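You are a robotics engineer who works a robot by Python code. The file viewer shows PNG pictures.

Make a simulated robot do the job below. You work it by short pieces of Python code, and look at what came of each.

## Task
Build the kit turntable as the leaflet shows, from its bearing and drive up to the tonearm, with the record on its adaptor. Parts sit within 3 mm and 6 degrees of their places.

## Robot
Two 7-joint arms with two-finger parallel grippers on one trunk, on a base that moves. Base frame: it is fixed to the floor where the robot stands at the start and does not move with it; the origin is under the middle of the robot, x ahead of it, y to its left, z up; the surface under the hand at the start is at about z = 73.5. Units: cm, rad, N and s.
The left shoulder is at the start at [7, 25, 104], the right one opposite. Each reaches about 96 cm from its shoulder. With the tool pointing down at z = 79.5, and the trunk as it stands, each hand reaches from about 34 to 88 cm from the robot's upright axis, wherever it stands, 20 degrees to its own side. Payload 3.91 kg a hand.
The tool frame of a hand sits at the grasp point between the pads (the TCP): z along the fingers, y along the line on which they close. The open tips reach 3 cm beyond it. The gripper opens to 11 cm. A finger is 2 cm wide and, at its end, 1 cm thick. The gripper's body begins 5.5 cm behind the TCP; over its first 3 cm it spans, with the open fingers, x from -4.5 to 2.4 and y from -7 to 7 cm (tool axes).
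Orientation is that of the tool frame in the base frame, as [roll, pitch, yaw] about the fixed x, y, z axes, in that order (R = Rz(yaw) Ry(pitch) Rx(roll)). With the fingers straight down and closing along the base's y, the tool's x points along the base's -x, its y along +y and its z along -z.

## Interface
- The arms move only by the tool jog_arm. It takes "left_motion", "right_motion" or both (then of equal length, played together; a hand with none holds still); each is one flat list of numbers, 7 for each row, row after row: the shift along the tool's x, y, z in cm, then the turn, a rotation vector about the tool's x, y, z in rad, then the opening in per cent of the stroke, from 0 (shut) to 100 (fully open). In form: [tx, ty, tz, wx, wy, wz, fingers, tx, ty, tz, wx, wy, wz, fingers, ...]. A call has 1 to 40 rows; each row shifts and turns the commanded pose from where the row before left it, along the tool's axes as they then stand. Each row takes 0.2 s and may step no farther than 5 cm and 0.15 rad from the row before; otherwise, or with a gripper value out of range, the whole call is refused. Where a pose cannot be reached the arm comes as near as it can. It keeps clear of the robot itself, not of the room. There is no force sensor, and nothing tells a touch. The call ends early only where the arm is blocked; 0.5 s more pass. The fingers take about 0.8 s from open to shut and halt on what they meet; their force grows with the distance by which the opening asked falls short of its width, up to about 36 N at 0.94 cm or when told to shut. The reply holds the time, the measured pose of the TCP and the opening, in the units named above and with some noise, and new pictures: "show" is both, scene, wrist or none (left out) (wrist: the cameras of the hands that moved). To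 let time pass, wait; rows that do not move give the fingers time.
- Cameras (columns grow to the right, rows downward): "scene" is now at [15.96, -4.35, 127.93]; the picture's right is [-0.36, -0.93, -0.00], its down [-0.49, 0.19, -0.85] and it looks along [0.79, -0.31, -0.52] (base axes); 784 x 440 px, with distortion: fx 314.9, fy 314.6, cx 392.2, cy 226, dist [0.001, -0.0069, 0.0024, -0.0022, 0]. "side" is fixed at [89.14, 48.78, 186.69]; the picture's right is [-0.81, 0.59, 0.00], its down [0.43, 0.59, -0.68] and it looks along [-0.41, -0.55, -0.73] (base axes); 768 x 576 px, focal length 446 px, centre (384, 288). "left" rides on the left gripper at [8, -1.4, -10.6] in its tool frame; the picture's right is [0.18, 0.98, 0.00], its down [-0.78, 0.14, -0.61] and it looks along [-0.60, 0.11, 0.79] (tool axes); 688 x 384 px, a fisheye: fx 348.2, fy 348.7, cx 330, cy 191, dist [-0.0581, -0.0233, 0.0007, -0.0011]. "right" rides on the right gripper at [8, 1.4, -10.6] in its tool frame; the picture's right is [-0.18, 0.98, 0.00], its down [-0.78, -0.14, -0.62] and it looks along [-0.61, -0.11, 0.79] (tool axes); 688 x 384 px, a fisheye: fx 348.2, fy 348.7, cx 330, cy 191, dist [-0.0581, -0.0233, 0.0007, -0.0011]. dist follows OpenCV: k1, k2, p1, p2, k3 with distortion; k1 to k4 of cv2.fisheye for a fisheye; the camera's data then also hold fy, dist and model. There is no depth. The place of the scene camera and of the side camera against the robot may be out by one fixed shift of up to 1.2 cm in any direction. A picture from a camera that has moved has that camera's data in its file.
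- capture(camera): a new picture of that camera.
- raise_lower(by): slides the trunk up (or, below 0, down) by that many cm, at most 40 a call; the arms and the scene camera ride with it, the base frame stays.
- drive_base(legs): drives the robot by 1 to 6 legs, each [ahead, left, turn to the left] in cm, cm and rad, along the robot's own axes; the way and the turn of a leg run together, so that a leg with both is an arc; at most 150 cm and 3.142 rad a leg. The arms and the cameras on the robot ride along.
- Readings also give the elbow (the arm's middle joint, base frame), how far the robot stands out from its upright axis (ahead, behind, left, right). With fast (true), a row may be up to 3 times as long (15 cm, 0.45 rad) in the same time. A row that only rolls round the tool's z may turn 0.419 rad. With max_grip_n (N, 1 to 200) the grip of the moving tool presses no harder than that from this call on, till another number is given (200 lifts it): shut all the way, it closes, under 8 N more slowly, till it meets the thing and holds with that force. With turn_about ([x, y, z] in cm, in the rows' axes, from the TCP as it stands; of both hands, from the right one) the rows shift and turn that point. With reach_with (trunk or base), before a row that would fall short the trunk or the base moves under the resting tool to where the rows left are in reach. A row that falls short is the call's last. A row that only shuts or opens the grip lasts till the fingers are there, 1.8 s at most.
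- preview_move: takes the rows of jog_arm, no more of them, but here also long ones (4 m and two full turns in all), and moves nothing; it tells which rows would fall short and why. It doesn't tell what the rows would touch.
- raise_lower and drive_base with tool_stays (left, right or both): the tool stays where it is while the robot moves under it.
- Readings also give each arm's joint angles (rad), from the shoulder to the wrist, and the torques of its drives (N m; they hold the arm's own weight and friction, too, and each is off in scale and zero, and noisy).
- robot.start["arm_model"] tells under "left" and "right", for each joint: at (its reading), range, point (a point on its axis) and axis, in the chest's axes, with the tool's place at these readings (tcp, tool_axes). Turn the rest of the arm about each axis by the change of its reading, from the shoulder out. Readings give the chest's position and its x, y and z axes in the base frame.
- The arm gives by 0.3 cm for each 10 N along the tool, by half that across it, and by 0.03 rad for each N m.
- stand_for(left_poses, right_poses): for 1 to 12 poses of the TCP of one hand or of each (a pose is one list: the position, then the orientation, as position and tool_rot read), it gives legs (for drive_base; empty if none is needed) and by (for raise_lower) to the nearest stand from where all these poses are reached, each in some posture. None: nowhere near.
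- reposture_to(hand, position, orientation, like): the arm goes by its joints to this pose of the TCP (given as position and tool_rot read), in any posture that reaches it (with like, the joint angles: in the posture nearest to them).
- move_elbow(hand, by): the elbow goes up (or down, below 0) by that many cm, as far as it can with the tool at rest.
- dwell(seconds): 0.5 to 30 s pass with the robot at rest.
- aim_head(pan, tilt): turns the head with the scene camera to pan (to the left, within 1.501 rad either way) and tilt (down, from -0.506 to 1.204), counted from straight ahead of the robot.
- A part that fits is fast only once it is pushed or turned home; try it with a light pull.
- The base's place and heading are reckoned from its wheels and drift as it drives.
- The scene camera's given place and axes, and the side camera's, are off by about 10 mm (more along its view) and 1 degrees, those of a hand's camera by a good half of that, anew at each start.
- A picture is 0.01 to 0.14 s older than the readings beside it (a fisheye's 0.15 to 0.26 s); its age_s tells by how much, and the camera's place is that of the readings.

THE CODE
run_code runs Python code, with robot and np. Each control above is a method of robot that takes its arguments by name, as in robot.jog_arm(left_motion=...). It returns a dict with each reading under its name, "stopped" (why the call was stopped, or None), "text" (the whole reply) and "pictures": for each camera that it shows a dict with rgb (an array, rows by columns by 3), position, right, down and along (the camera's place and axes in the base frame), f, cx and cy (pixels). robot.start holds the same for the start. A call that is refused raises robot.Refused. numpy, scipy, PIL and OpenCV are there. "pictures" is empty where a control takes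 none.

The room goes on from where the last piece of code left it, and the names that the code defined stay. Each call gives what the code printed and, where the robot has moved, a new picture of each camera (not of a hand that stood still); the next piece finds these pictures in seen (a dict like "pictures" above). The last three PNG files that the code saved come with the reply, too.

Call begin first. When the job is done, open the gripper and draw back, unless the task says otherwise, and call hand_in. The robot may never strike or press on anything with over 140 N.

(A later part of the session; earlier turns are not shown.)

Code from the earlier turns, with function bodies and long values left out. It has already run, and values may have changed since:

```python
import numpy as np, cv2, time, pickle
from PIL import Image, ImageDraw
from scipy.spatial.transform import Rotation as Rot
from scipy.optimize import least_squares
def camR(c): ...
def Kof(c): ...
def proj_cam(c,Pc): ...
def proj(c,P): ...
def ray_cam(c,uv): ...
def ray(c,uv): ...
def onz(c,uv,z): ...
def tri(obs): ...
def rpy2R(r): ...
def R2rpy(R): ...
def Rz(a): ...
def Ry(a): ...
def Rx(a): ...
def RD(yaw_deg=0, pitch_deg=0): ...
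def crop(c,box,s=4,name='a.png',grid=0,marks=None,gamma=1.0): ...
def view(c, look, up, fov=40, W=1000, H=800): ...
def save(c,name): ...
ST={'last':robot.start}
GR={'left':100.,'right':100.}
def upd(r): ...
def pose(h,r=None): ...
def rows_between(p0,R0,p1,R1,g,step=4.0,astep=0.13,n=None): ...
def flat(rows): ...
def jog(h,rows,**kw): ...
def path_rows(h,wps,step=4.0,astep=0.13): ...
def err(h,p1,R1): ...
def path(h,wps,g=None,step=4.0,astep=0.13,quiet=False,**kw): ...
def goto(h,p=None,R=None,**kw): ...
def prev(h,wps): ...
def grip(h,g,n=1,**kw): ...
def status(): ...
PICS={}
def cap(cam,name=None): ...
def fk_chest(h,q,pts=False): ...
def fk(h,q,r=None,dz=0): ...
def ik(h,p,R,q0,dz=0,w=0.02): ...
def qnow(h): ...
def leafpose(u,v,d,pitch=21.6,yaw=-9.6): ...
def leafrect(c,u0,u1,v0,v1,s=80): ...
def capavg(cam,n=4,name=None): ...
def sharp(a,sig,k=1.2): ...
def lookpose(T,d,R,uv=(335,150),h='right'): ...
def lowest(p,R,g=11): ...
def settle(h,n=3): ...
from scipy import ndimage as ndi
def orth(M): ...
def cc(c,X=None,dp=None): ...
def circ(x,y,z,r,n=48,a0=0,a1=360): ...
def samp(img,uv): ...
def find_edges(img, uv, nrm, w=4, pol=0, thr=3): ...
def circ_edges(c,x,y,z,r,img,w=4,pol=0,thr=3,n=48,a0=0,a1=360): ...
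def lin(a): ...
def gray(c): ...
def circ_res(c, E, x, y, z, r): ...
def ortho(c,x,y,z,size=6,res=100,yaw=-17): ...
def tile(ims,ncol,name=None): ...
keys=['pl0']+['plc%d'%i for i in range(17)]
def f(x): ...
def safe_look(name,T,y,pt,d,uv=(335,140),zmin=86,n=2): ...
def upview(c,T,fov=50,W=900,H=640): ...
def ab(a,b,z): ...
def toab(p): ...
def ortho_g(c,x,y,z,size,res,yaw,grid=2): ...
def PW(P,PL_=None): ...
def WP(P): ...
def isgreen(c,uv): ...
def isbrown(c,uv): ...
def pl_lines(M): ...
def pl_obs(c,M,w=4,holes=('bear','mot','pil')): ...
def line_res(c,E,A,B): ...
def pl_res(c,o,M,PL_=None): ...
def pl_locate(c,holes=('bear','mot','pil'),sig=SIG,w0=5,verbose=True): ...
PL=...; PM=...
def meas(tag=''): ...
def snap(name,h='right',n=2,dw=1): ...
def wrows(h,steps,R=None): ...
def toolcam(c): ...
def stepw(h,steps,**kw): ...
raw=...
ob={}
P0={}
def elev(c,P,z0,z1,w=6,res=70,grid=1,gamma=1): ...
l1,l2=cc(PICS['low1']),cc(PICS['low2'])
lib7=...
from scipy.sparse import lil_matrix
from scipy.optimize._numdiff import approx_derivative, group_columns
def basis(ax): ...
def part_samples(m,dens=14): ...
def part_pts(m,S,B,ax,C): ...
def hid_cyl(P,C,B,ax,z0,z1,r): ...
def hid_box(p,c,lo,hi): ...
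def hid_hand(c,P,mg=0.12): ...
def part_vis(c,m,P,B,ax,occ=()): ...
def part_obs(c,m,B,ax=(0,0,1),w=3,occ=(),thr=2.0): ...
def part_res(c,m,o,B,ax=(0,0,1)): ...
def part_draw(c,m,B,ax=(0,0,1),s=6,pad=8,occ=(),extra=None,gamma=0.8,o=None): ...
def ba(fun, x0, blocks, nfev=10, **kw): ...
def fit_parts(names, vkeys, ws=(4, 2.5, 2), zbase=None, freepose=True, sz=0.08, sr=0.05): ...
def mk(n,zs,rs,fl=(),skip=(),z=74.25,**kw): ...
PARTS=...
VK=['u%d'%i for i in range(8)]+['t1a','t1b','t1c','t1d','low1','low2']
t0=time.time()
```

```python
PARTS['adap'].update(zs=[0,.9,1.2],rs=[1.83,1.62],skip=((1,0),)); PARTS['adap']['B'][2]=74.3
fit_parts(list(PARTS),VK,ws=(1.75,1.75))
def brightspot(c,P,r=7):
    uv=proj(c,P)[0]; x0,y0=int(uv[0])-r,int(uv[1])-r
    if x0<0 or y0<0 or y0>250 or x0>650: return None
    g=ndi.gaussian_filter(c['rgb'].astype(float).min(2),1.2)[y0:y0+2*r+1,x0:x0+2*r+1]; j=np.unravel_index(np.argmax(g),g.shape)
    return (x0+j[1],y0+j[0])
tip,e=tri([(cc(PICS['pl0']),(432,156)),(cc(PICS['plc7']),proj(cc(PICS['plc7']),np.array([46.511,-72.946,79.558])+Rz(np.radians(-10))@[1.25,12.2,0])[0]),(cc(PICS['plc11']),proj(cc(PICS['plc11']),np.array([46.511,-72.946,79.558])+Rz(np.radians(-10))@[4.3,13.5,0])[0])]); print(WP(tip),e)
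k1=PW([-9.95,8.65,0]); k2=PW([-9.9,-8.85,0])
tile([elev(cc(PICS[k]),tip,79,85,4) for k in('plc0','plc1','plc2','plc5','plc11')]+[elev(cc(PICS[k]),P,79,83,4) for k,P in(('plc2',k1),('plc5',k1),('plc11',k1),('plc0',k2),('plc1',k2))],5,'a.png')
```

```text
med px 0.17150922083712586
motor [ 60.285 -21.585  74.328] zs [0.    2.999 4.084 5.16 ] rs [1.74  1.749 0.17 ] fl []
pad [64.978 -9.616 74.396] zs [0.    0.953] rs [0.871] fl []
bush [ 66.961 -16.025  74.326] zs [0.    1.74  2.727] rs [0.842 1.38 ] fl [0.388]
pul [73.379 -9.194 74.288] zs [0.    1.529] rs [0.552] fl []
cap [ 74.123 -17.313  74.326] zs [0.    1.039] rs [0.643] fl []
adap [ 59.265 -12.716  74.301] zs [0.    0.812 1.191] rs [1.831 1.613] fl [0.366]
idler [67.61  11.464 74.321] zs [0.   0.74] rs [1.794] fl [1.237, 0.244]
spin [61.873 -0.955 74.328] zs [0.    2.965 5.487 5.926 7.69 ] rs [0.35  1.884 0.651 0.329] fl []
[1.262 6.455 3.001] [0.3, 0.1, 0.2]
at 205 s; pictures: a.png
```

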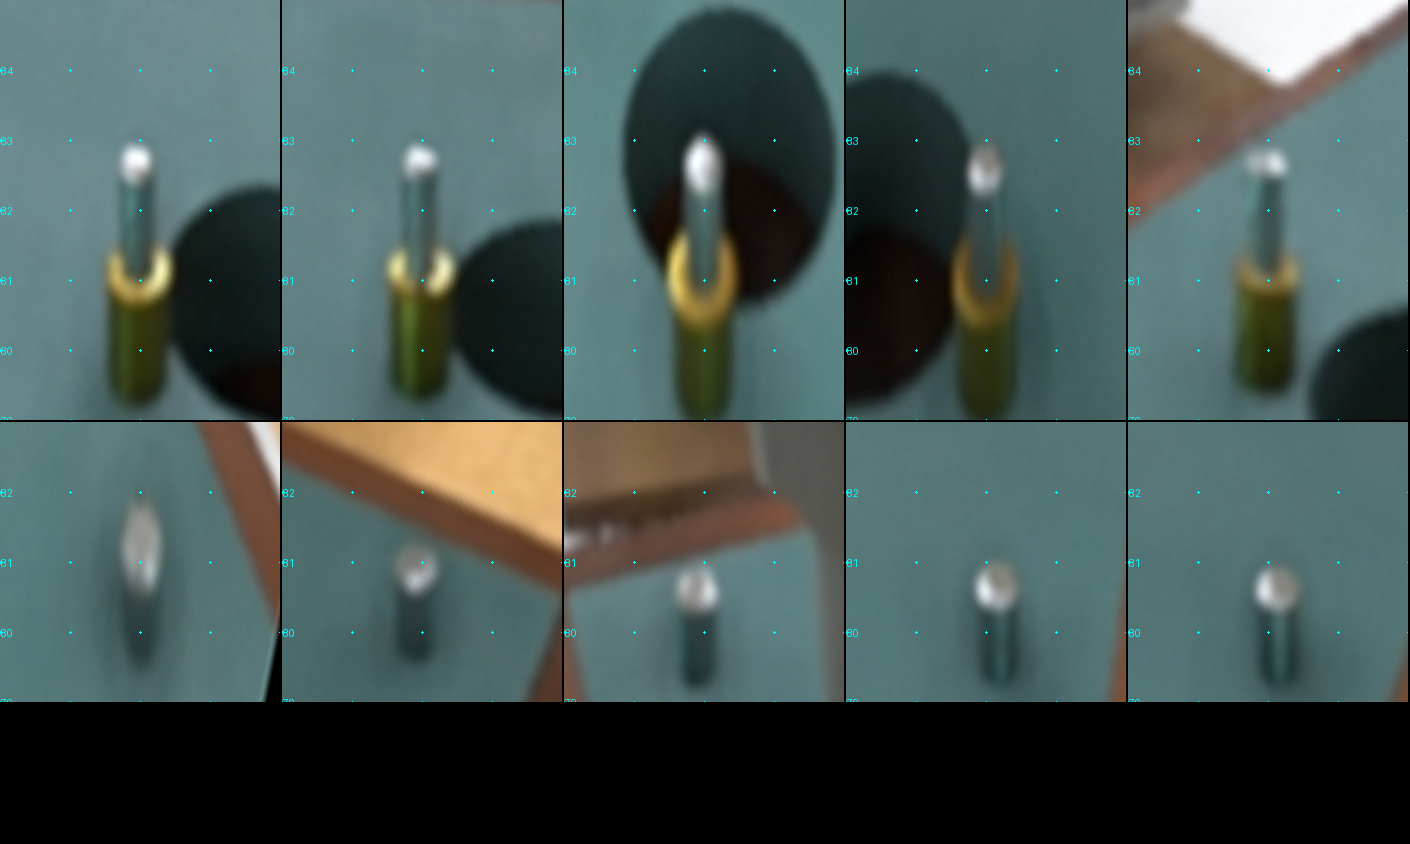

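```python
P0['post']=tip; P0['sh1']=PW([-9.8,8.55,0]); P0['sh2']=PW([-9.9,-8.87,0])
PARTS['post']=mk('post',[0,1.5,3.0],[.42,.22],z=PL[2],skip=((1,0),))
PARTS['sh1']=mk('sh1',[0,1.05],[.29],z=PL[2]); PARTS['sh2']=mk('sh2',[0,1.05],[.29],z=PL[2])
fit_parts(['post','sh1','sh2'],keys,ws=(3,2,1.75),freepose=False)
for n in('post','sh1','sh2'): print(n,WP(PARTS[n]['B']))
tile([part_draw(cc(PICS[k]),PARTS[n],PARTS[n]['B'],s=6) for n,k in [('post','plc0'),('post','plc2'),('post','plc11'),('post','plc13'),('post','plc14'),('sh1','plc2'),('sh1','plc5'),('sh1','plc11'),('sh1','plc10'),('sh1','plc15'),('sh2','plc0'),('sh2','plc1'),('sh2','plc7'),('sh2','plc15'),('sh2','pl0')]],5,'a.png')
import pickle
def dump():
    pickle.dump({k:globals()[k] for k in('HE','PL','PM','PARTS')},open('/workdir/state.pkl','wb'))
dump()
```

```text
med px 0.26700272918717805
post [ 48.975 -62.839  79.696] zs [0.    1.416 2.947] rs [0.449 0.227] fl []
sh1 [ 38.228 -58.699  79.678] zs [0.    1.056] rs [0.258] fl []
sh2 [ 34.921 -75.655  79.684] zs [0.    1.047] rs [0.276] fl []
post [1.27  6.477 0.049]
sh1 [-10.07    8.49    0.031]
sh2 [-10.081  -8.785   0.037]
at 205 s; pictures: a.png
```

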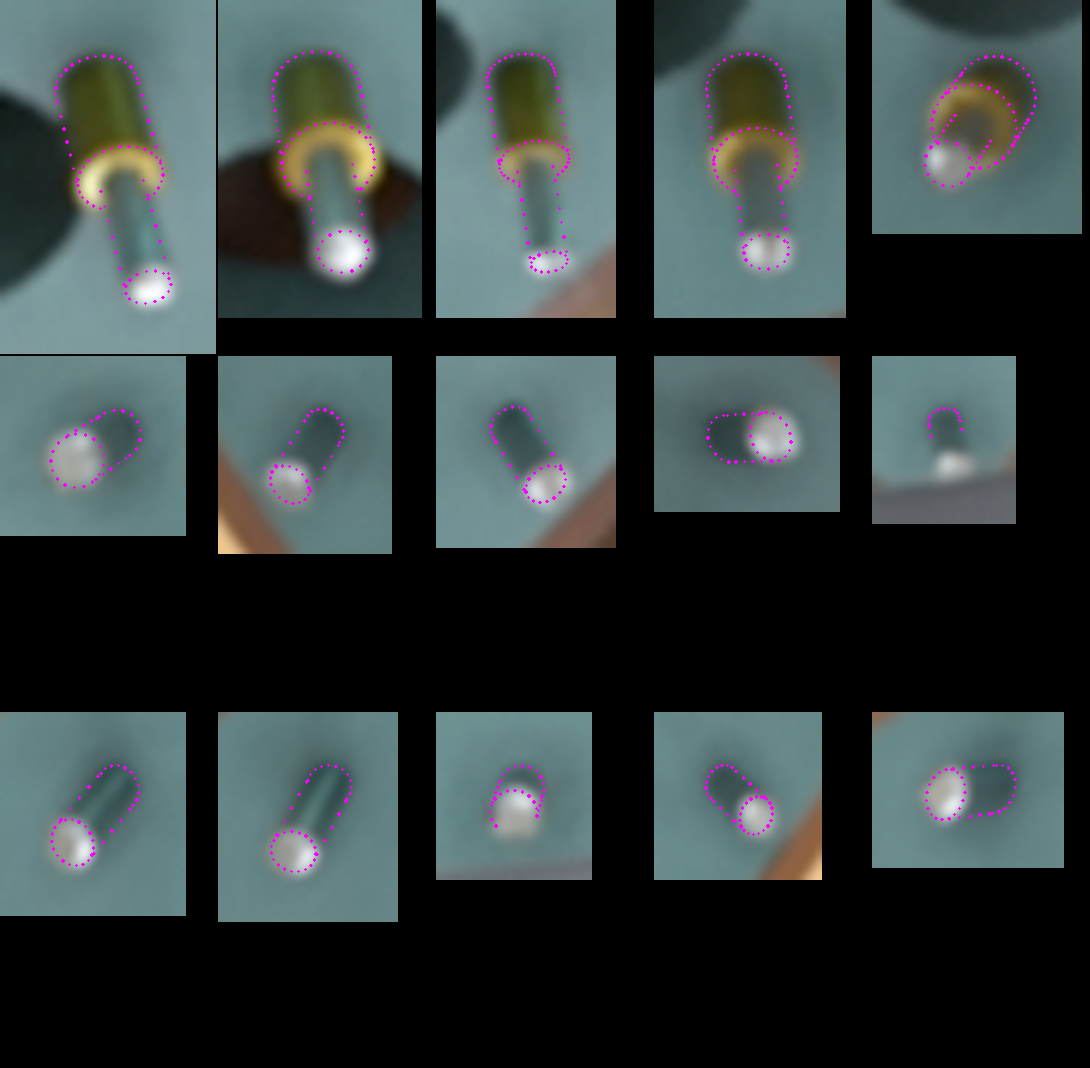

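```python
lib8=r'''
CMD={}
def resync(h): CMD[h]=pose(h)
def compose(h,rows):
    p,R=CMD[h]
    for r in rows: p=p+R@np.array(r[:3],float); R=R@Rot.from_rotvec(r[3:6]).as_matrix()
    CMD[h]=(p,R)
def after(h,r,L):
    p,R=CMD[h]; pm,Rm=pose(h); rv=Rot.from_matrix(Rm@R.T).as_rotvec()
    if r['stopped'] or np.linalg.norm(pm-p)>2.0 or np.linalg.norm(rv)>0.06 or 'short' in r['text']:
        print('!! stopped/short:',r['stopped'],[l for l in r['text'].split('\n') if 'short' in l or 'block' in l],(pm-p).round(2)); resync(h); return False
    if L>6: CMD[h]=(p+0.6*(pm-p),Rot.from_rotvec(0.2*rv).as_matrix()@R)
    return True
def jog(h,rows,**kw):
    r=None
    for i in range(0,len(rows),40):
        rr=rows[i:i+40]; r=upd(robot.jog_arm(**{h+'_motion':flat(rr)},**kw)); compose(h,rr)
        if not after(h,r,sum(np.linalg.norm(x[:3])+10*np.linalg.norm(x[3:6]) for x in rr)): r['bad']=True; break
    return r
def path_rows(h,wps,step=4.0,astep=0.13):
    p,R=CMD[h]; rows=[]
    for w in wps:
        p1=p if w[0] is None else np.array(w[0],float); R1=R if (len(w)<2 or w[1] is None) else w[1]
        rows+=rows_between(p,R,p1,R1,GR[h],step,astep); p,R=p1,R1
    return rows,p,R
def wrows(h,steps,R=None):
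    R=CMD[h][1]; return [list(R.T@np.array(s,float))+[0,0,0,GR[h]] for s in steps]
def mv(h,d,step=0.5,**kw):
    d=np.array(d,float); n=max(1,int(np.ceil(np.linalg.norm(d)/step))); return jog(h,wrows(h,[d/n]*n),**kw)
def pct(w): return float(np.clip(w/11*100,0,100))
def jac(h,q=None):
    q=qnow(h) if q is None else q; p,R,_=fk(h,q); J=np.zeros((6,7))
    for i in range(7):
        d=q.copy(); d[i]+=1e-4; p2,R2,_=fk(h,d); J[:3,i]=(p2-p)/1e-4/100; J[3:,i]=Rot.from_matrix(R2@R.T).as_rotvec()/1e-4
    return J
def tq(h): return np.array(ST['last'][h+'_joint torques'])
def force(h,t0):
    # force that the hand exerts, against a reference taken in free air near by
    w=1/np.array([.4,.4,.3,.2,.07,.07,.05]); J=jac(h)[:3]
    return np.linalg.lstsq(J.T*w[:,None],(tq(h)-t0)*w,rcond=None)[0]
SIG2=np.array([.08,.08,.07,.0015,.0015,.0015])
def occl(names,n): return [(PARTS[j]['B'],(0,0,1),PARTS[j]['zs'][i],PARTS[j]['zs'][i+1]+.1,r+.1) for j in names if j!=n for i,r in enumerate(PARTS[j]['rs'])]
def locate(c,names=(),plinth=None,ws=(4,2.5,2),sig=SIG2,occ=(),verbose=False,dp0=None):
    # camera pose from parts at known places and, if plinth lists holes, from the plinth
    dp=np.zeros(6) if dp0 is None else dp0
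    for w in ws:
        d=cc(c,dp=dp); O=[(PARTS[n],part_obs(d,PARTS[n],PARTS[n]['B'],w=w,occ=occl(names,n)+list(occ))) for n in names]; O=[o for o in O if o[1] is not None]
        o=[]
        if plinth is not None:
            for n,E in pl_obs(d,PM,w+.5,plinth):
                P=onz(d,E,PL[2]); hd=hid_hand(d,P,0.2)
                for (B2,ax2,z0,z1,r) in list(occ)+occl(names,None): hd|=hid_cyl(P,d['position'],B2,ax2,z0,z1,r)
                if (~hd).sum()>=4: o.append((n,E[~hd]))
        def f(x):
            d=cc(c,dp=x); return np.concatenate([part_res(d,m,oo,m['B'])/0.45 for m,oo in O]+[pl_res(d,o,PM)/0.25,x/sig])
        s=least_squares(f,dp,loss='soft_l1',x_scale=sig,max_nfev=8); dp=s.x
    c['dp']=dp
    if verbose: print('  locate dp',dp[:3],np.degrees(dp[3:]).round(2),'med',np.median(np.abs(s.fun[:-6])).round(2),[len(x[1][0]) for x in O],[(n,len(E)) for n,E in o])
    return cc(c)
def toolcam(c):
    d=dict(c); d['tp']=np.zeros(3); d['tR']=np.eye(3); d['dp']=None; return cc(d)
def inhand(c,m,B0,ax0,sig=(.15,.15,.03,.004,.004),ws=(4,2.5,1.75),occ=()):
    t=toolcam(c); x=np.zeros(5); sig=np.array(sig)
    def un(x): a=np.array(ax0)+[x[3],x[4],0]; return B0+x[:3],a/np.linalg.norm(a)
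    for w in ws:
        o=part_obs(t,m,*un(x),w=w,occ=occ)
        if o is None: print('inhand: nothing seen'); return B0,ax0,9
        s=least_squares(lambda x:np.r_[part_res(t,m,o,*un(x))/0.45,x/sig],x,loss='soft_l1',x_scale=sig,max_nfev=8); x=s.x
    return un(x)+(float(np.median(np.abs(s.fun[:-5]))*.45),)
class Servo:
    def __init__(s,h): s.h=h; s.b=[]
    def see(s,p): s.b.append(p-CMD[s.h][0])
    def to(s,p,step=0.5,**kw):
        w=0.75**np.arange(len(s.b))[::-1]; b=(np.array(s.b)*w[:,None]).sum(0)/w.sum()
        return mv(s.h,np.array(p)-b-CMD[s.h][0],step,**kw)
HELD={}
def approach(n,yaw,tipz,names,w_open,h='right',hover=3.0,tol=(.1,.06,.07),pitch=0):
    m=PARTS[n]; R=RD(yaw,pitch); G=m['B']+[0,0,tipz]-R[:,2]*3.04; GR[h]=pct(w_open)
    path(h,[(G+[0,0,hover],R)],quiet=True,step=3); sv=Servo(h)
    c=snap(None,h); d=locate(c,names,verbose=True); sv.see(d['tp_']); print('hover err (tool axes)',R.T@(d['tp_']-G-[0,0,hover]))
    for i in range(5):
        sv.to(G+[0,0,0.4 if i==0 else 0],0.8); c=snap(None,h); d=locate(c,names); sv.see(d['tp_']); e=R.T@(d['tp_']-G); print('  err',e,'tilt',np.degrees(d['tR_'][:2,2]).round(2))
        if i>0 and (np.abs(e)<tol).all(): break
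    HELD.update(n=n,B=d['tR_'].T@(m['B']-d['tp_']),ax=d['tR_'].T@np.array([0,0,1.]),pre=c)
    return c
def show_held(c,s=6):
    return part_draw(toolcam(c),PARTS[HELD['n']],HELD['B'],HELD['ax'],s=s,pad=22)
def close_lift(N,names,lift=3,h='right'):
    m=PARTS[HELD['n']]; grip(h,0,max_grip_n=N); c=snap(None,h,dw=2)
    B,ax,e=inhand(c,m,HELD['B'],HELD['ax']); print('before',HELD['B'],'closed',B,ax,round(e,2),'open',c['open']); HELD.update(B=B,ax=ax); im=[show_held(c)]
    if lift:
        mv(h,(0,0,lift),0.5); c=snap(None,h,n=3); B,ax,e=inhand(c,m,HELD['B'],HELD['ax']); print('lifted',B,ax,round(e,2),'open',c['open']); HELD.update(B=B,ax=ax); im.append(show_held(c))
    return im
'''
open('/workdir/lib8.py','w').write(lib8); exec(lib8)
upd(robot.dwell(seconds=.5)); resync('right'); resync('left')
T1=['motor','pad','bush','pul','cap','adap','idler','spin']
path('right',[((56,-15,91),RD(-17))])
c=approach('motor',-17,3.25,T1,5.2)
show_held(c).save('a.png'); print(HELD['B'],HELD['ax'])
```

```text
right at [ 56.05 -15.07  91.08] err [ 0.05 -0.07  0.08] deg [-0.05 -0.04 -0.17] open 10.99
  locate dp [ 0.047 -0.046  0.025] [ 0.1   0.   -0.02] med 0.49 [167, 66, 77, 52, 175, 19] []
hover err (tool axes) [ 0.148 -0.162  0.023]
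  err [-0.109  0.032 -0.454] tilt [ 0.18 -0.13]
  err [-0.129  0.085 -0.006] tilt [ 0.12 -0.16]
  err [-0.108  0.036 -0.005] tilt [ 0.16 -0.13]
  err [-0.063 -0.014  0.081] tilt [ 0.15 -0.11]
  err [-0.057 -0.011  0.067] tilt [ 0.15 -0.15]
[0.078 0.022 6.223] [-0.003 -0.002 -1.   ]
at 215 s; pictures: scene, right, side, a.png
```

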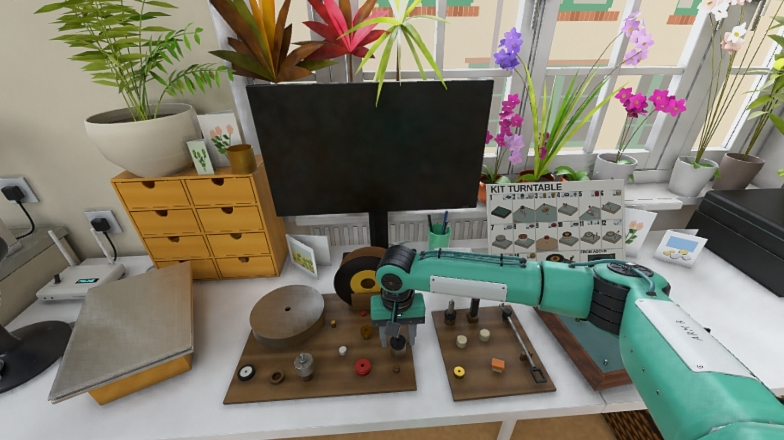

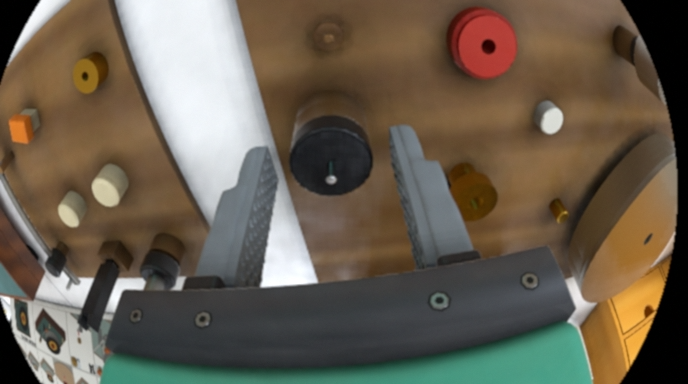

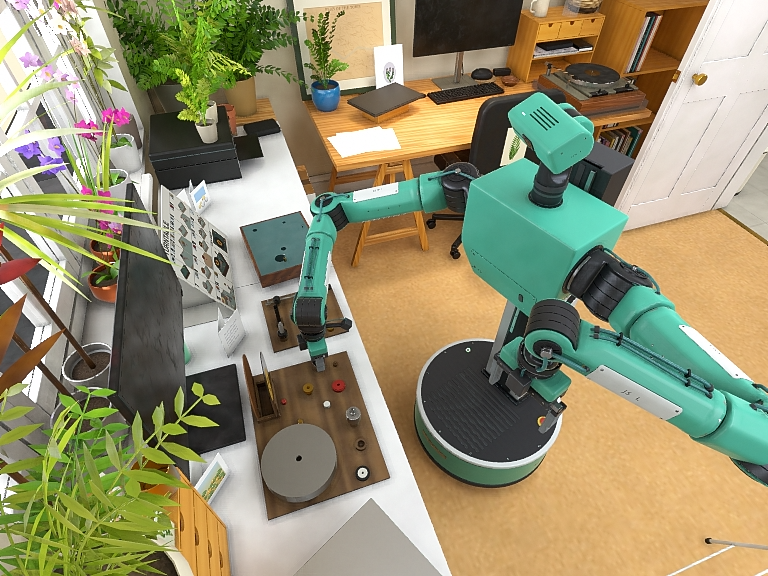

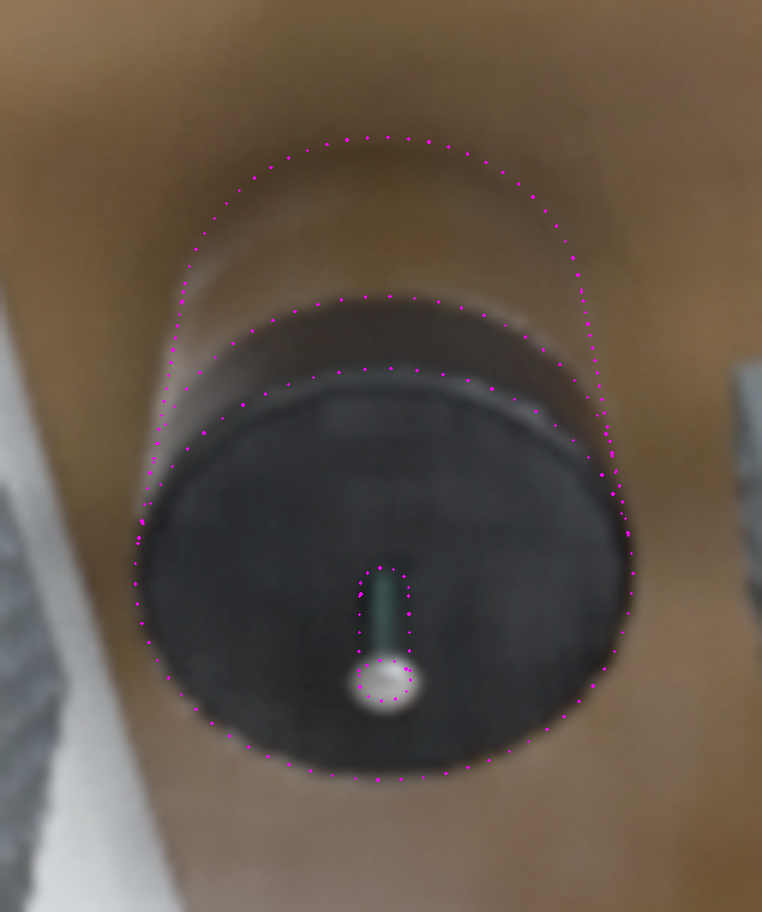

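```python
im=close_lift(20,T1); tile(im,2,'a.png')
```

```text
right opening 3.54 at [ 60.37 -21.47  80.54]
before [0.078 0.022 6.223] closed [ 0.035 -0.031  6.205] [-0.002  0.011 -1.   ] 0.26 open 3.54
lifted [ 0.016 -0.029  6.192] [ 0.005  0.011 -1.   ] 0.26 open 3.54
at 220 s; pictures: scene, right, side, a.png
```

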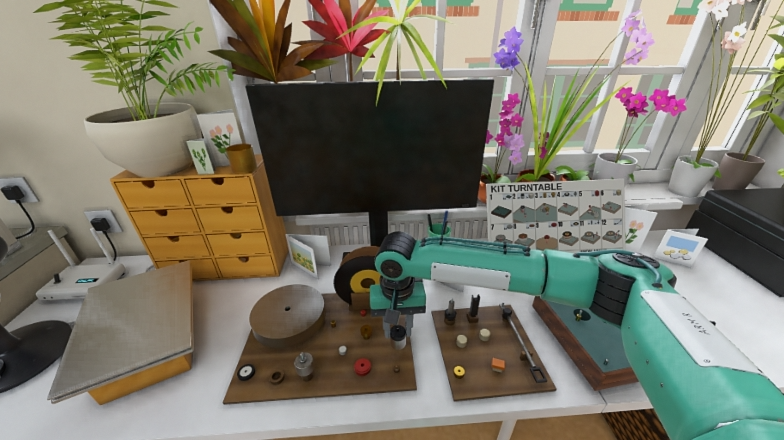

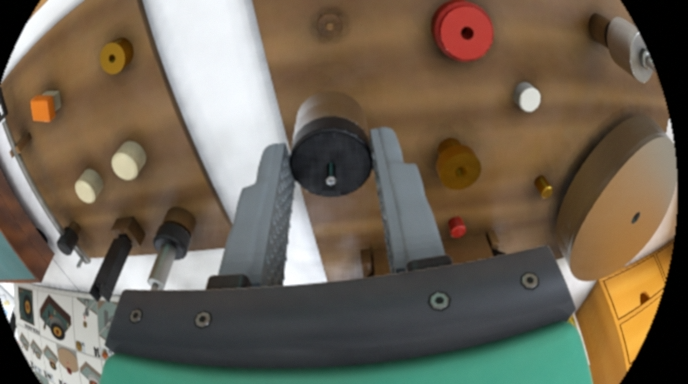

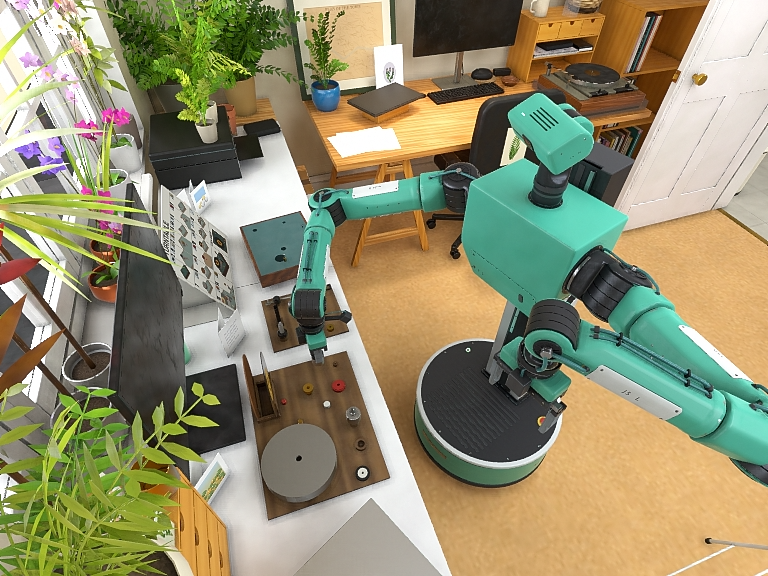

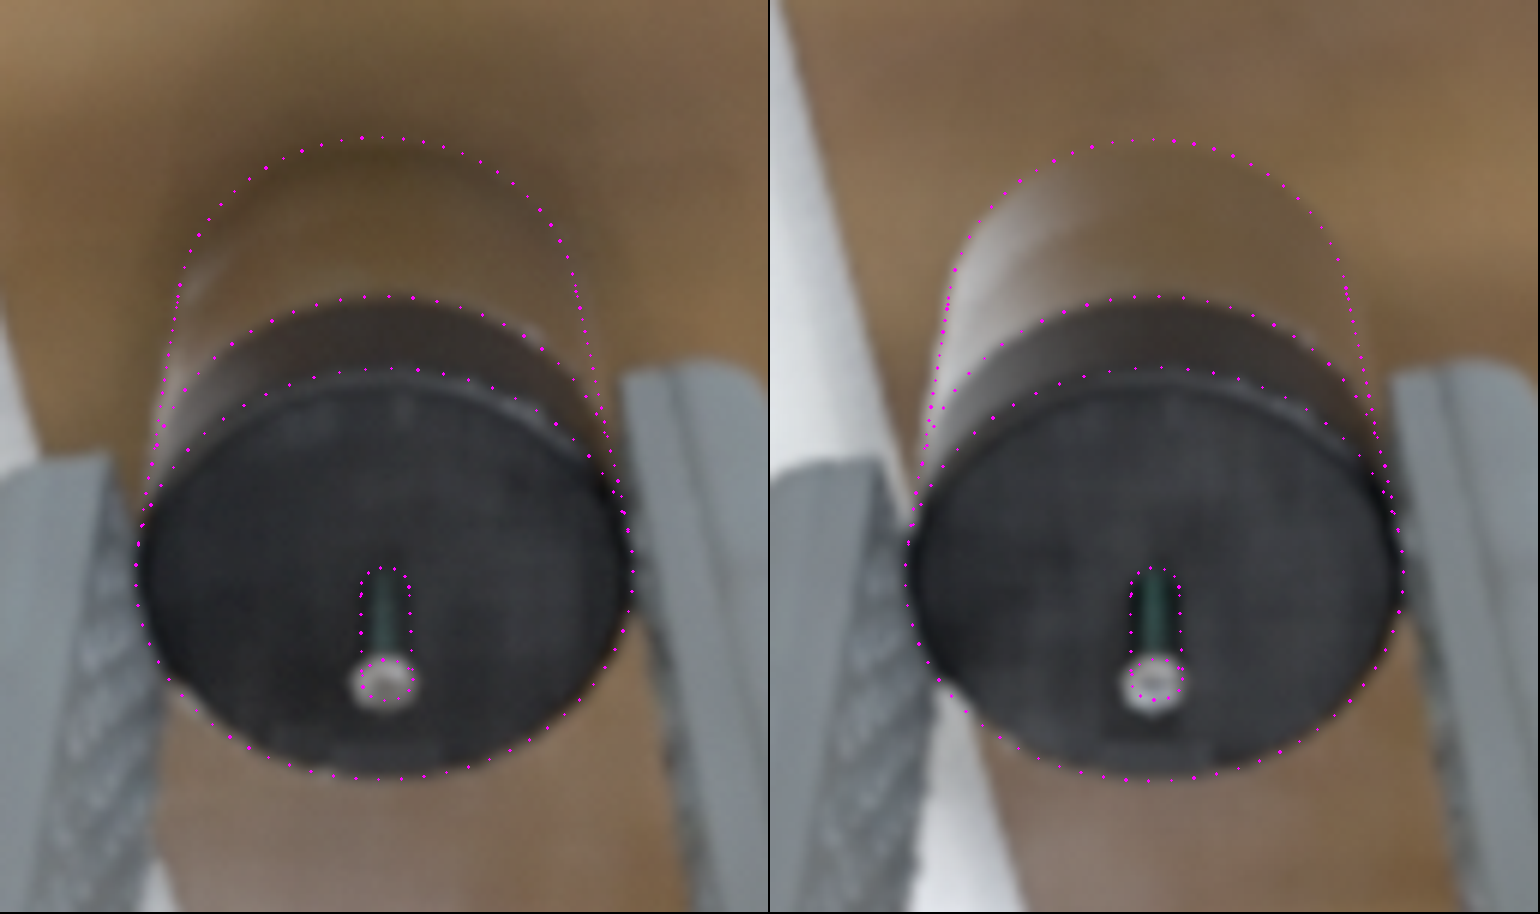

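```python
lib9=r'''
FIX=(.15,.15,.03,1e-4,1e-4)
ONPL=['post','sh1','sh2']; HOLES=['bear','mot','pil']
def held_occ(d):
    m=PARTS[HELD['n']]; B=d['tp_']+d['tR_']@HELD['B']; ax=d['tR_']@HELD['ax']
    return [(B,ax,m['zs'][i]-.12,m['zs'][i+1]+.12,r+.15) for i,r in enumerate(m['rs'])]
def see_pl(h='right',held=True,verbose=False,n=2):
    c=snap(None,h,n=n); occ=held_occ(cc(c)) if held else ()
    d=locate(c,ONPL,HOLES,occ=occ,verbose=verbose); return c,d
def base_of(d): return d['tp_']+d['tR_']@HELD['B']
SV={}
def hover_at(T,gap,tol=0.03,h='right',nmax=8,new=True):
    # bring the held part's base to gap above T
    if new: SV['s']=Servo(h)
    sv=SV['s']; SV['T']=np.array(T,float)
    for i in range(nmax+1):
        c,d=see_pl(h,verbose=(i==0)); sv.see(d['tp_']); e=base_of(d)-T
        print('  base-target',e,'tilt',np.degrees((d['tR_']@HELD['ax'])[:2]).round(2))
        if (np.hypot(*e[:2])<tol and abs(e[2]-gap)<0.1) or i==nmax: break
        g=gap if e[2]-gap<1.0 else gap+0.4
        sv.to(d['tp_']-e+[0,0,g],0.6)
    SV['t0']=tq(h); SV['c']=c; SV['d']=d
    return c,d
def lower(zs,h='right',fmax=6,lag=0.22,keep=True,off=(0,0),**kw):
    # lower the held part's base to the listed heights over the target; stops when it is held up
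    sv=SV['s']; T=SV['T']; m=PARTS[HELD['n']]
    for z in zs:
        d=SV['d']; goal=d['tp_']-base_of(d)+T+[off[0],off[1],z]; sv.to(goal,0.25,**kw)
        c,d=see_pl(h); e=base_of(d)-T; F=force(h,SV['t0']); SV['c']=c; SV['d']=d
        B,ax,er=inhand(c,m,HELD['B'],HELD['ax'],(.1,.05,.1,1e-4,1e-4),ws=(3,1.75)); sl=B-HELD['B']
        print('  aim %.2f'%z,'base',e,'F',F.round(1),'slip',sl.round(2))
        if e[2]-z>lag or -F[2]>fmax or abs(sl[2])>0.2: print('  held up'); return False
        if keep and abs(F[2])<1.5 and np.hypot(*F[:2])<1.5: sv.see(d['tp_'])
    return True
def pl_draw(c,d,T,r,s=6):
    B=base_of(d); ax=d['tR_']@HELD['ax']
    return part_draw(d,PARTS[HELD['n']],B,ax,s=s,pad=30,extra=proj(d,circ(T[0],T[1],T[2],r,40)))
def carry(T,yaw,gap,zsafe=87,h='right',pitch=0):
    R=RD(yaw,pitch); p,R0=CMD[h]; top=zsafe+HELD['B'][2]; G=np.array(T)+[0,0,gap]-R@HELD['B']
    path(h,[((p[0],p[1],max(top,p[2])),R0)],step=2.5,quiet=True)
    path(h,[((G[0],G[1],max(top,G[2])),R)],step=3,astep=0.12,quiet=True)
    path(h,[(G,R)],step=2)
'''
open('/workdir/lib9.py','w').write(lib9); exec(lib9)
T1.remove('motor')
c=snap(None,n=3); B,ax,e=inhand(c,PARTS['motor'],np.array([0.078,0.022,6.223]),np.array([-0.003,-0.002,-1.]),FIX); print(B,ax,e); HELD.update(B=B,ax=ax)
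T=PW([PM['mot'][0],PM['mot'][1],0])
carry(T,85,4.0)
c,d=see_pl(verbose=True); print(base_of(d)-T, inhand(c,PARTS['motor'],HELD['B'],HELD['ax'],FIX))
im=[pl_draw(c,d,T,1.835,5)]
c,d=hover_at(T,0.3); im.append(pl_draw(c,d,T,1.835,5)); tile(im,2,'a.png')
```

```text
[0.059 0.018 6.168] [-0.003 -0.002 -1.   ] 0.29233346079985334
right at [ 49.83 -65.06  89.92] err [0.034 0.065 0.105] deg [-0.05  0.1  -0.45] open 3.54
  locate dp [0.002 0.01  0.057] [0.02 0.05 0.09] med 0.39 [27] [('bear', 32), ('mot', 19), ('f', 18), ('l', 13), ('b', 18)]
[0.02  0.072 4.152] (array([0.01 , 0.022, 6.235]), array([-0.003, -0.002, -1.   ]), 0.21860842451272083)
  locate dp [0.003 0.011 0.045] [0.02 0.08 0.08] med 0.36 [27] [('bear', 32), ('mot', 19), ('f', 18), ('l', 13), ('b', 18)]
  base-target [0.018 0.073 4.14 ] tilt [0.3  0.19]
  base-target [-0.063  0.042  0.624] tilt [0.25 0.23]
  base-target [0.008 0.013 0.267] tilt [0.25 0.22]
at 231 s; pictures: scene, right, side, a.png
```

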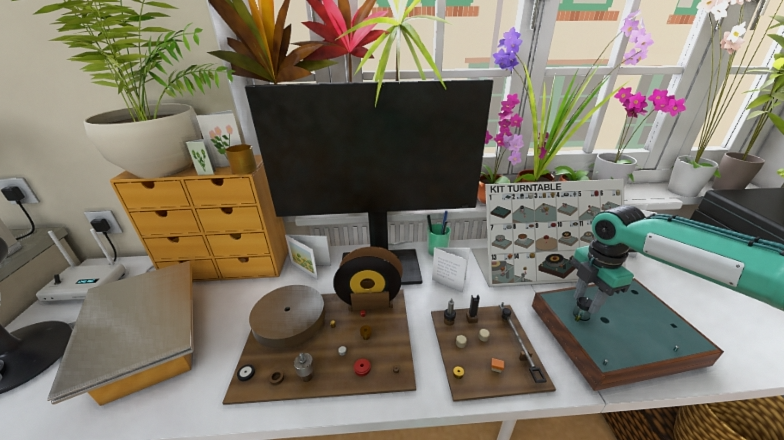

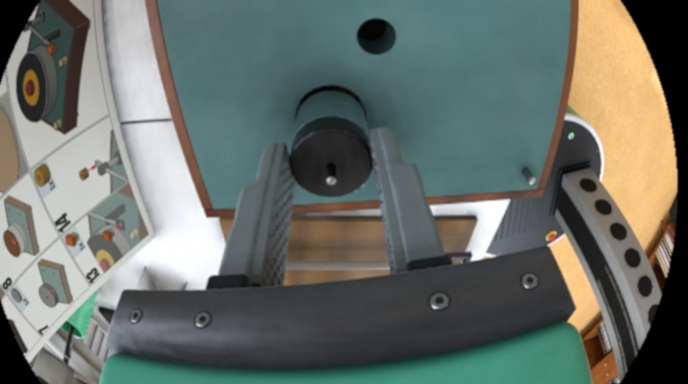

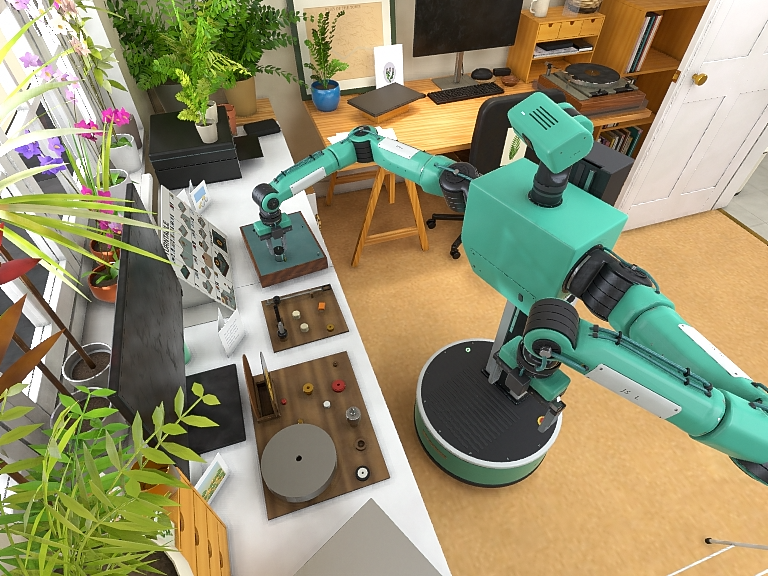

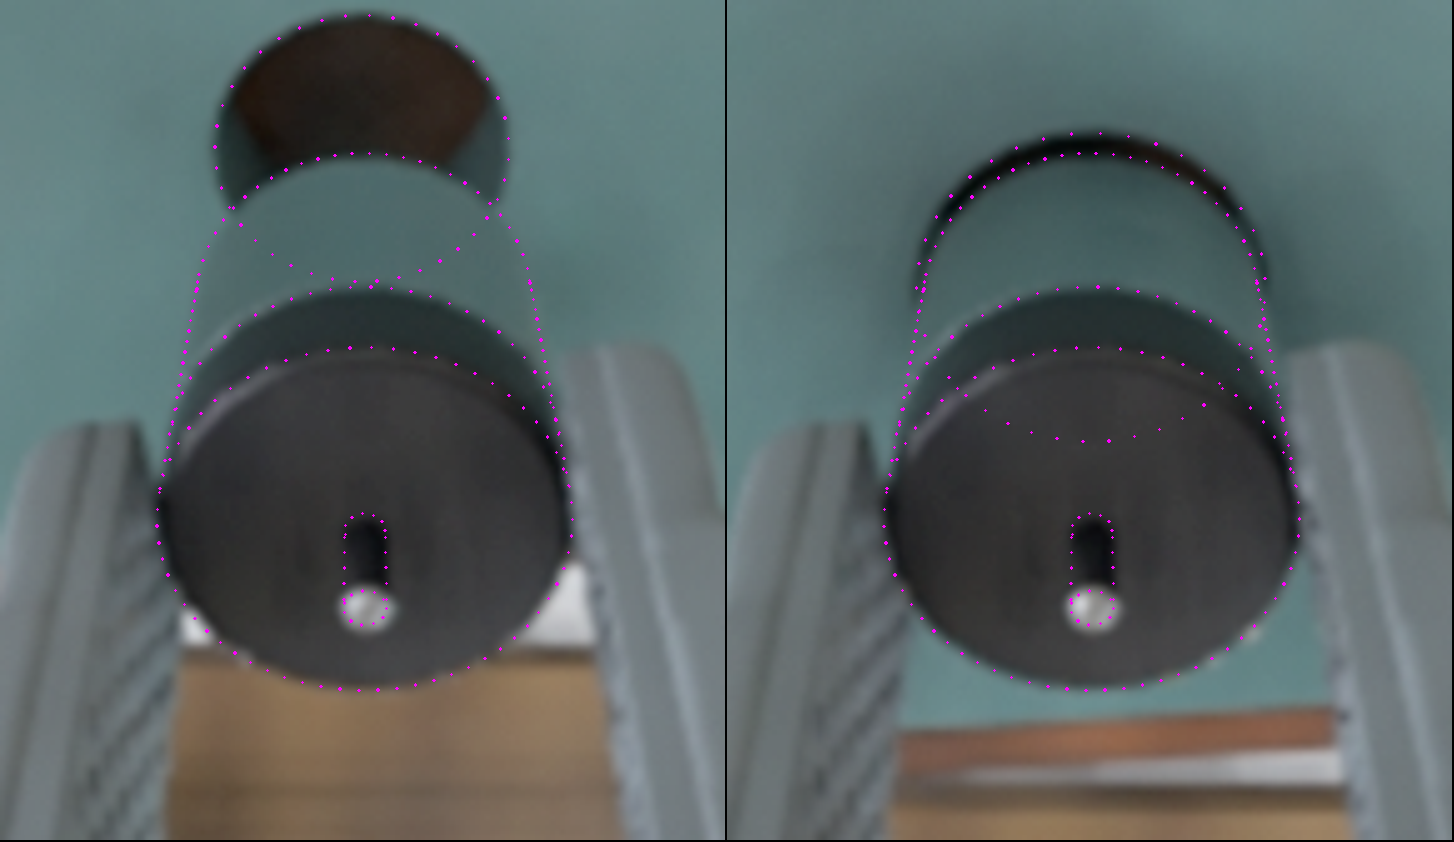

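```python
HELD['B']=np.array([0.035,0.02,6.21])
ok=lower([-0.1,-0.4,-0.9,-1.6,-2.3,-2.7,-2.95,-3.1])
pl_draw(SV['c'],SV['d'],T,1.835,5).save('a.png')
```

```text
aim -0.10 base [ 0.032 -0.009 -0.054] F [ 0.5  1.7 -2.7] slip [ 0.01  0.01 -0.02]
  aim -0.40 base [ 0.036 -0.015 -0.426] F [1.1 1.  0.2] slip [-0.02  0.01  0.01]
  aim -0.90 base [ 0.051 -0.081 -0.841] F [-0.1  0.1 -0.2] slip [-0.01  0.01 -0.  ]
  aim -1.60 base [ 0.024 -0.023 -1.538] F [1.2 0.7 0.4] slip [-0.02  0.    0.01]
  aim -2.30 base [ 0.022 -0.019 -2.32 ] F [ 1.2  1.8 -0.4] slip [-0.01  0.01 -0.01]
  aim -2.70 base [ 0.021 -0.017 -2.725] F [ 0.9  1.6 -0.8] slip [ 0.01  0.01 -0.03]
  aim -2.95 base [ 0.018 -0.011 -2.863] F [ 1.1  2.  -1.4] slip [ 0.02  0.01 -0.04]
  aim -3.10 base [ 0.02  -0.009 -2.866] F [ 1.6  2.4 -4.2] slip [ 0.02  0.01 -0.05]
  held up
at 241 s; pictures: scene, right, side, a.png
```

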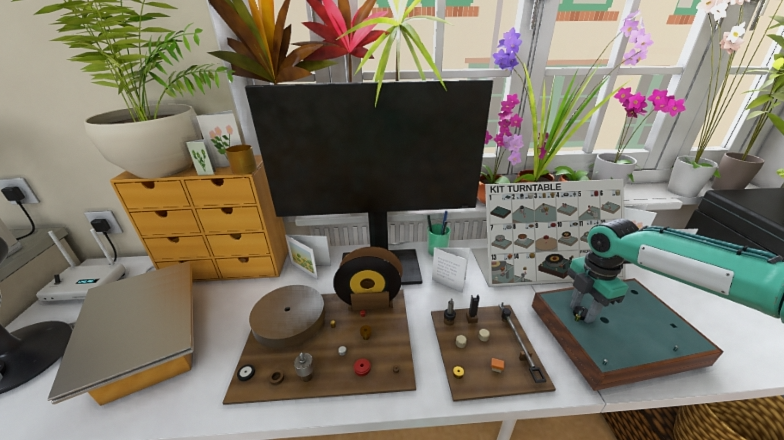

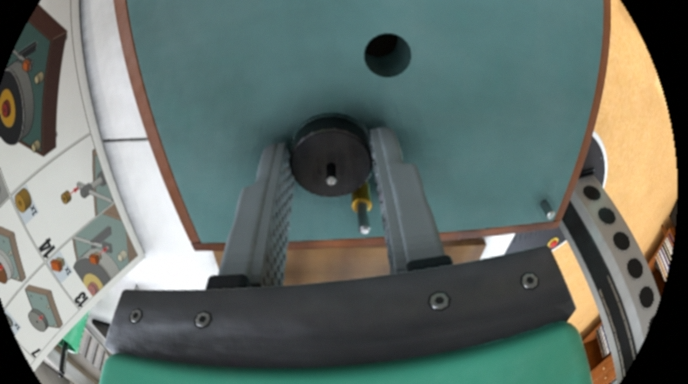

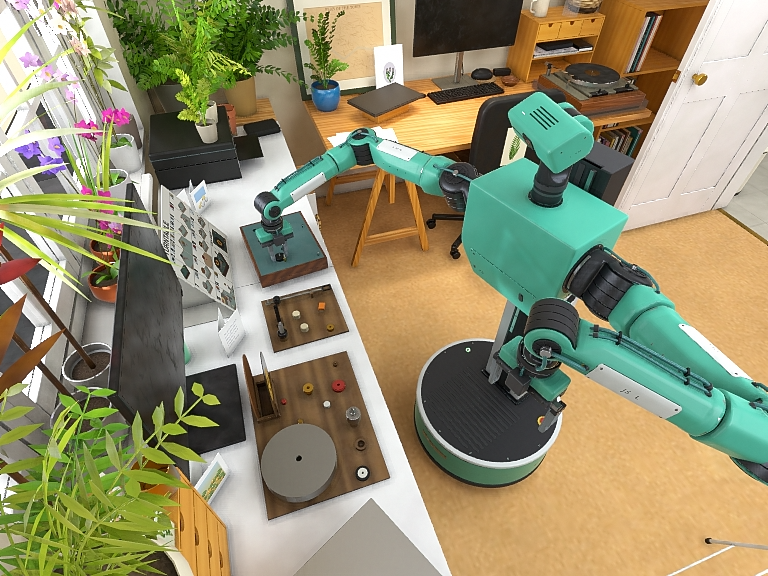

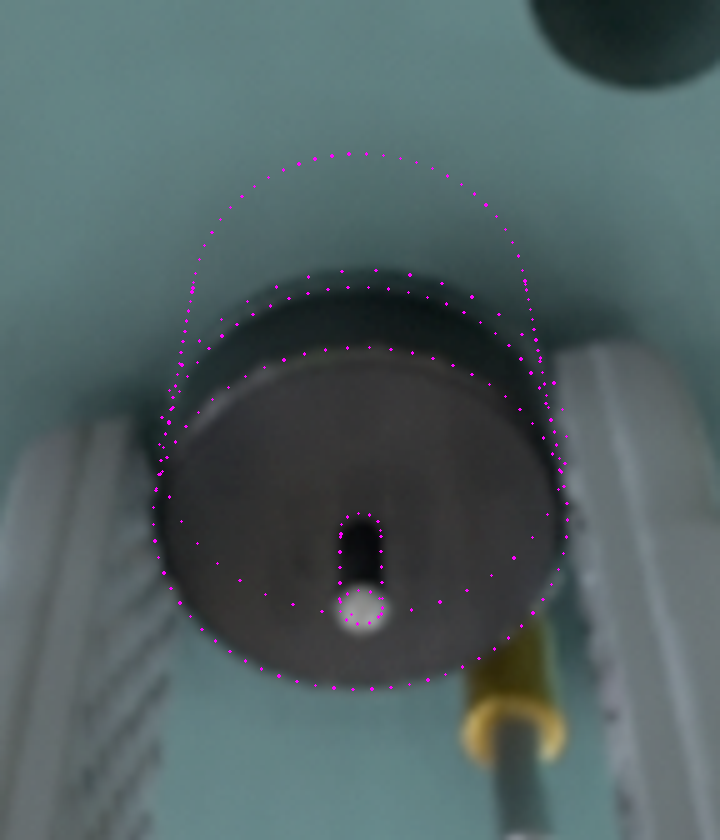

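```python
def release(w,up=5,relieve=0.15,h='right'):
    if relieve: mv(h,(0,0,relieve))
    grip(h,pct(w)); robot.dwell(seconds=.5); mv(h,(0,0,1.5),0.5); mv(h,(0,0,up-1.5),1.5)
def fit_place(n,cs,B0,sig=(.1,.1,.1),ws=(4,2.5,1.75),occ=(),tilt=False):
    m=PARTS[n]; x=np.zeros(5); sg=np.r_[sig,[0.05 if tilt else 1e-5]*2]
    un=lambda x:(B0+x[:3],np.array([x[3],x[4],1]))
    for w in ws:
        O=[(d,part_obs(d,m,*un(x),w=w,occ=occ)) for d in cs]; O=[o for o in O if o[1] is not None]
        s=least_squares(lambda x:np.concatenate([part_res(d,m,o,*un(x))/.45 for d,o in O]+[x/sg]),x,loss='soft_l1',x_scale=sg,max_nfev=8); x=s.x
    return (B0+x[:3],np.degrees(x[3:])) if tilt else B0+x[:3]
PLINTH_OCC=[(np.array([PL[0],PL[1],PL[2]-6]),(0,0,1),0,5.99,40)]
release(4.7,5)
HOLES=['bear','pil']
c,d=see_pl(held=False,verbose=True); PICS['mA']=c
PARTS['motor']['B']=fit_place('motor',[d],T+[0,0,-2.82],occ=PLINTH_OCC); print(WP(PARTS['motor']['B']))
im=[part_draw(d,PARTS['motor'],PARTS['motor']['B'],occ=PLINTH_OCC)]
path('right',[((49.8,-65,92),None),((62,-14,90),RD(-17))],step=4)
c=approach('pad',-17,0.42,T1,3.2); im.append(show_held(c)); tile(im,2,'a.png'); print(HELD['B'])
```

```text
right opening 4.73 at [ 49.85 -65.03  82.92]
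  locate dp [ 0.018 -0.003  0.057] [ 0.02 -0.02  0.02] med 0.44 [62, 27] [('bear', 32), ('f', 18), ('l', 23), ('b', 19)]
[ 2.49   3.946 -2.203]
right at [ 62.07 -13.55  90.72] err [0.07 0.45 0.72] deg [-0.34 -0.02  0.01] open 4.73
  locate dp [ 0.015 -0.044  0.036] [ 0.13  0.12 -0.08] med 0.6 [66, 22, 31, 184, 25, 132] []
hover err (tool axes) [-0.141 -0.196  0.15 ]
  err [ 0.094  0.099 -0.488] tilt [-0.05  0.02]
  err [ 0.042  0.099 -0.012] tilt [-0.07  0.05]
  err [-0.011 -0.014 -0.015] tilt [-0.09  0.  ]
[0.006 0.015 3.475]
at 255 s; pictures: scene, right, side, a.png
```

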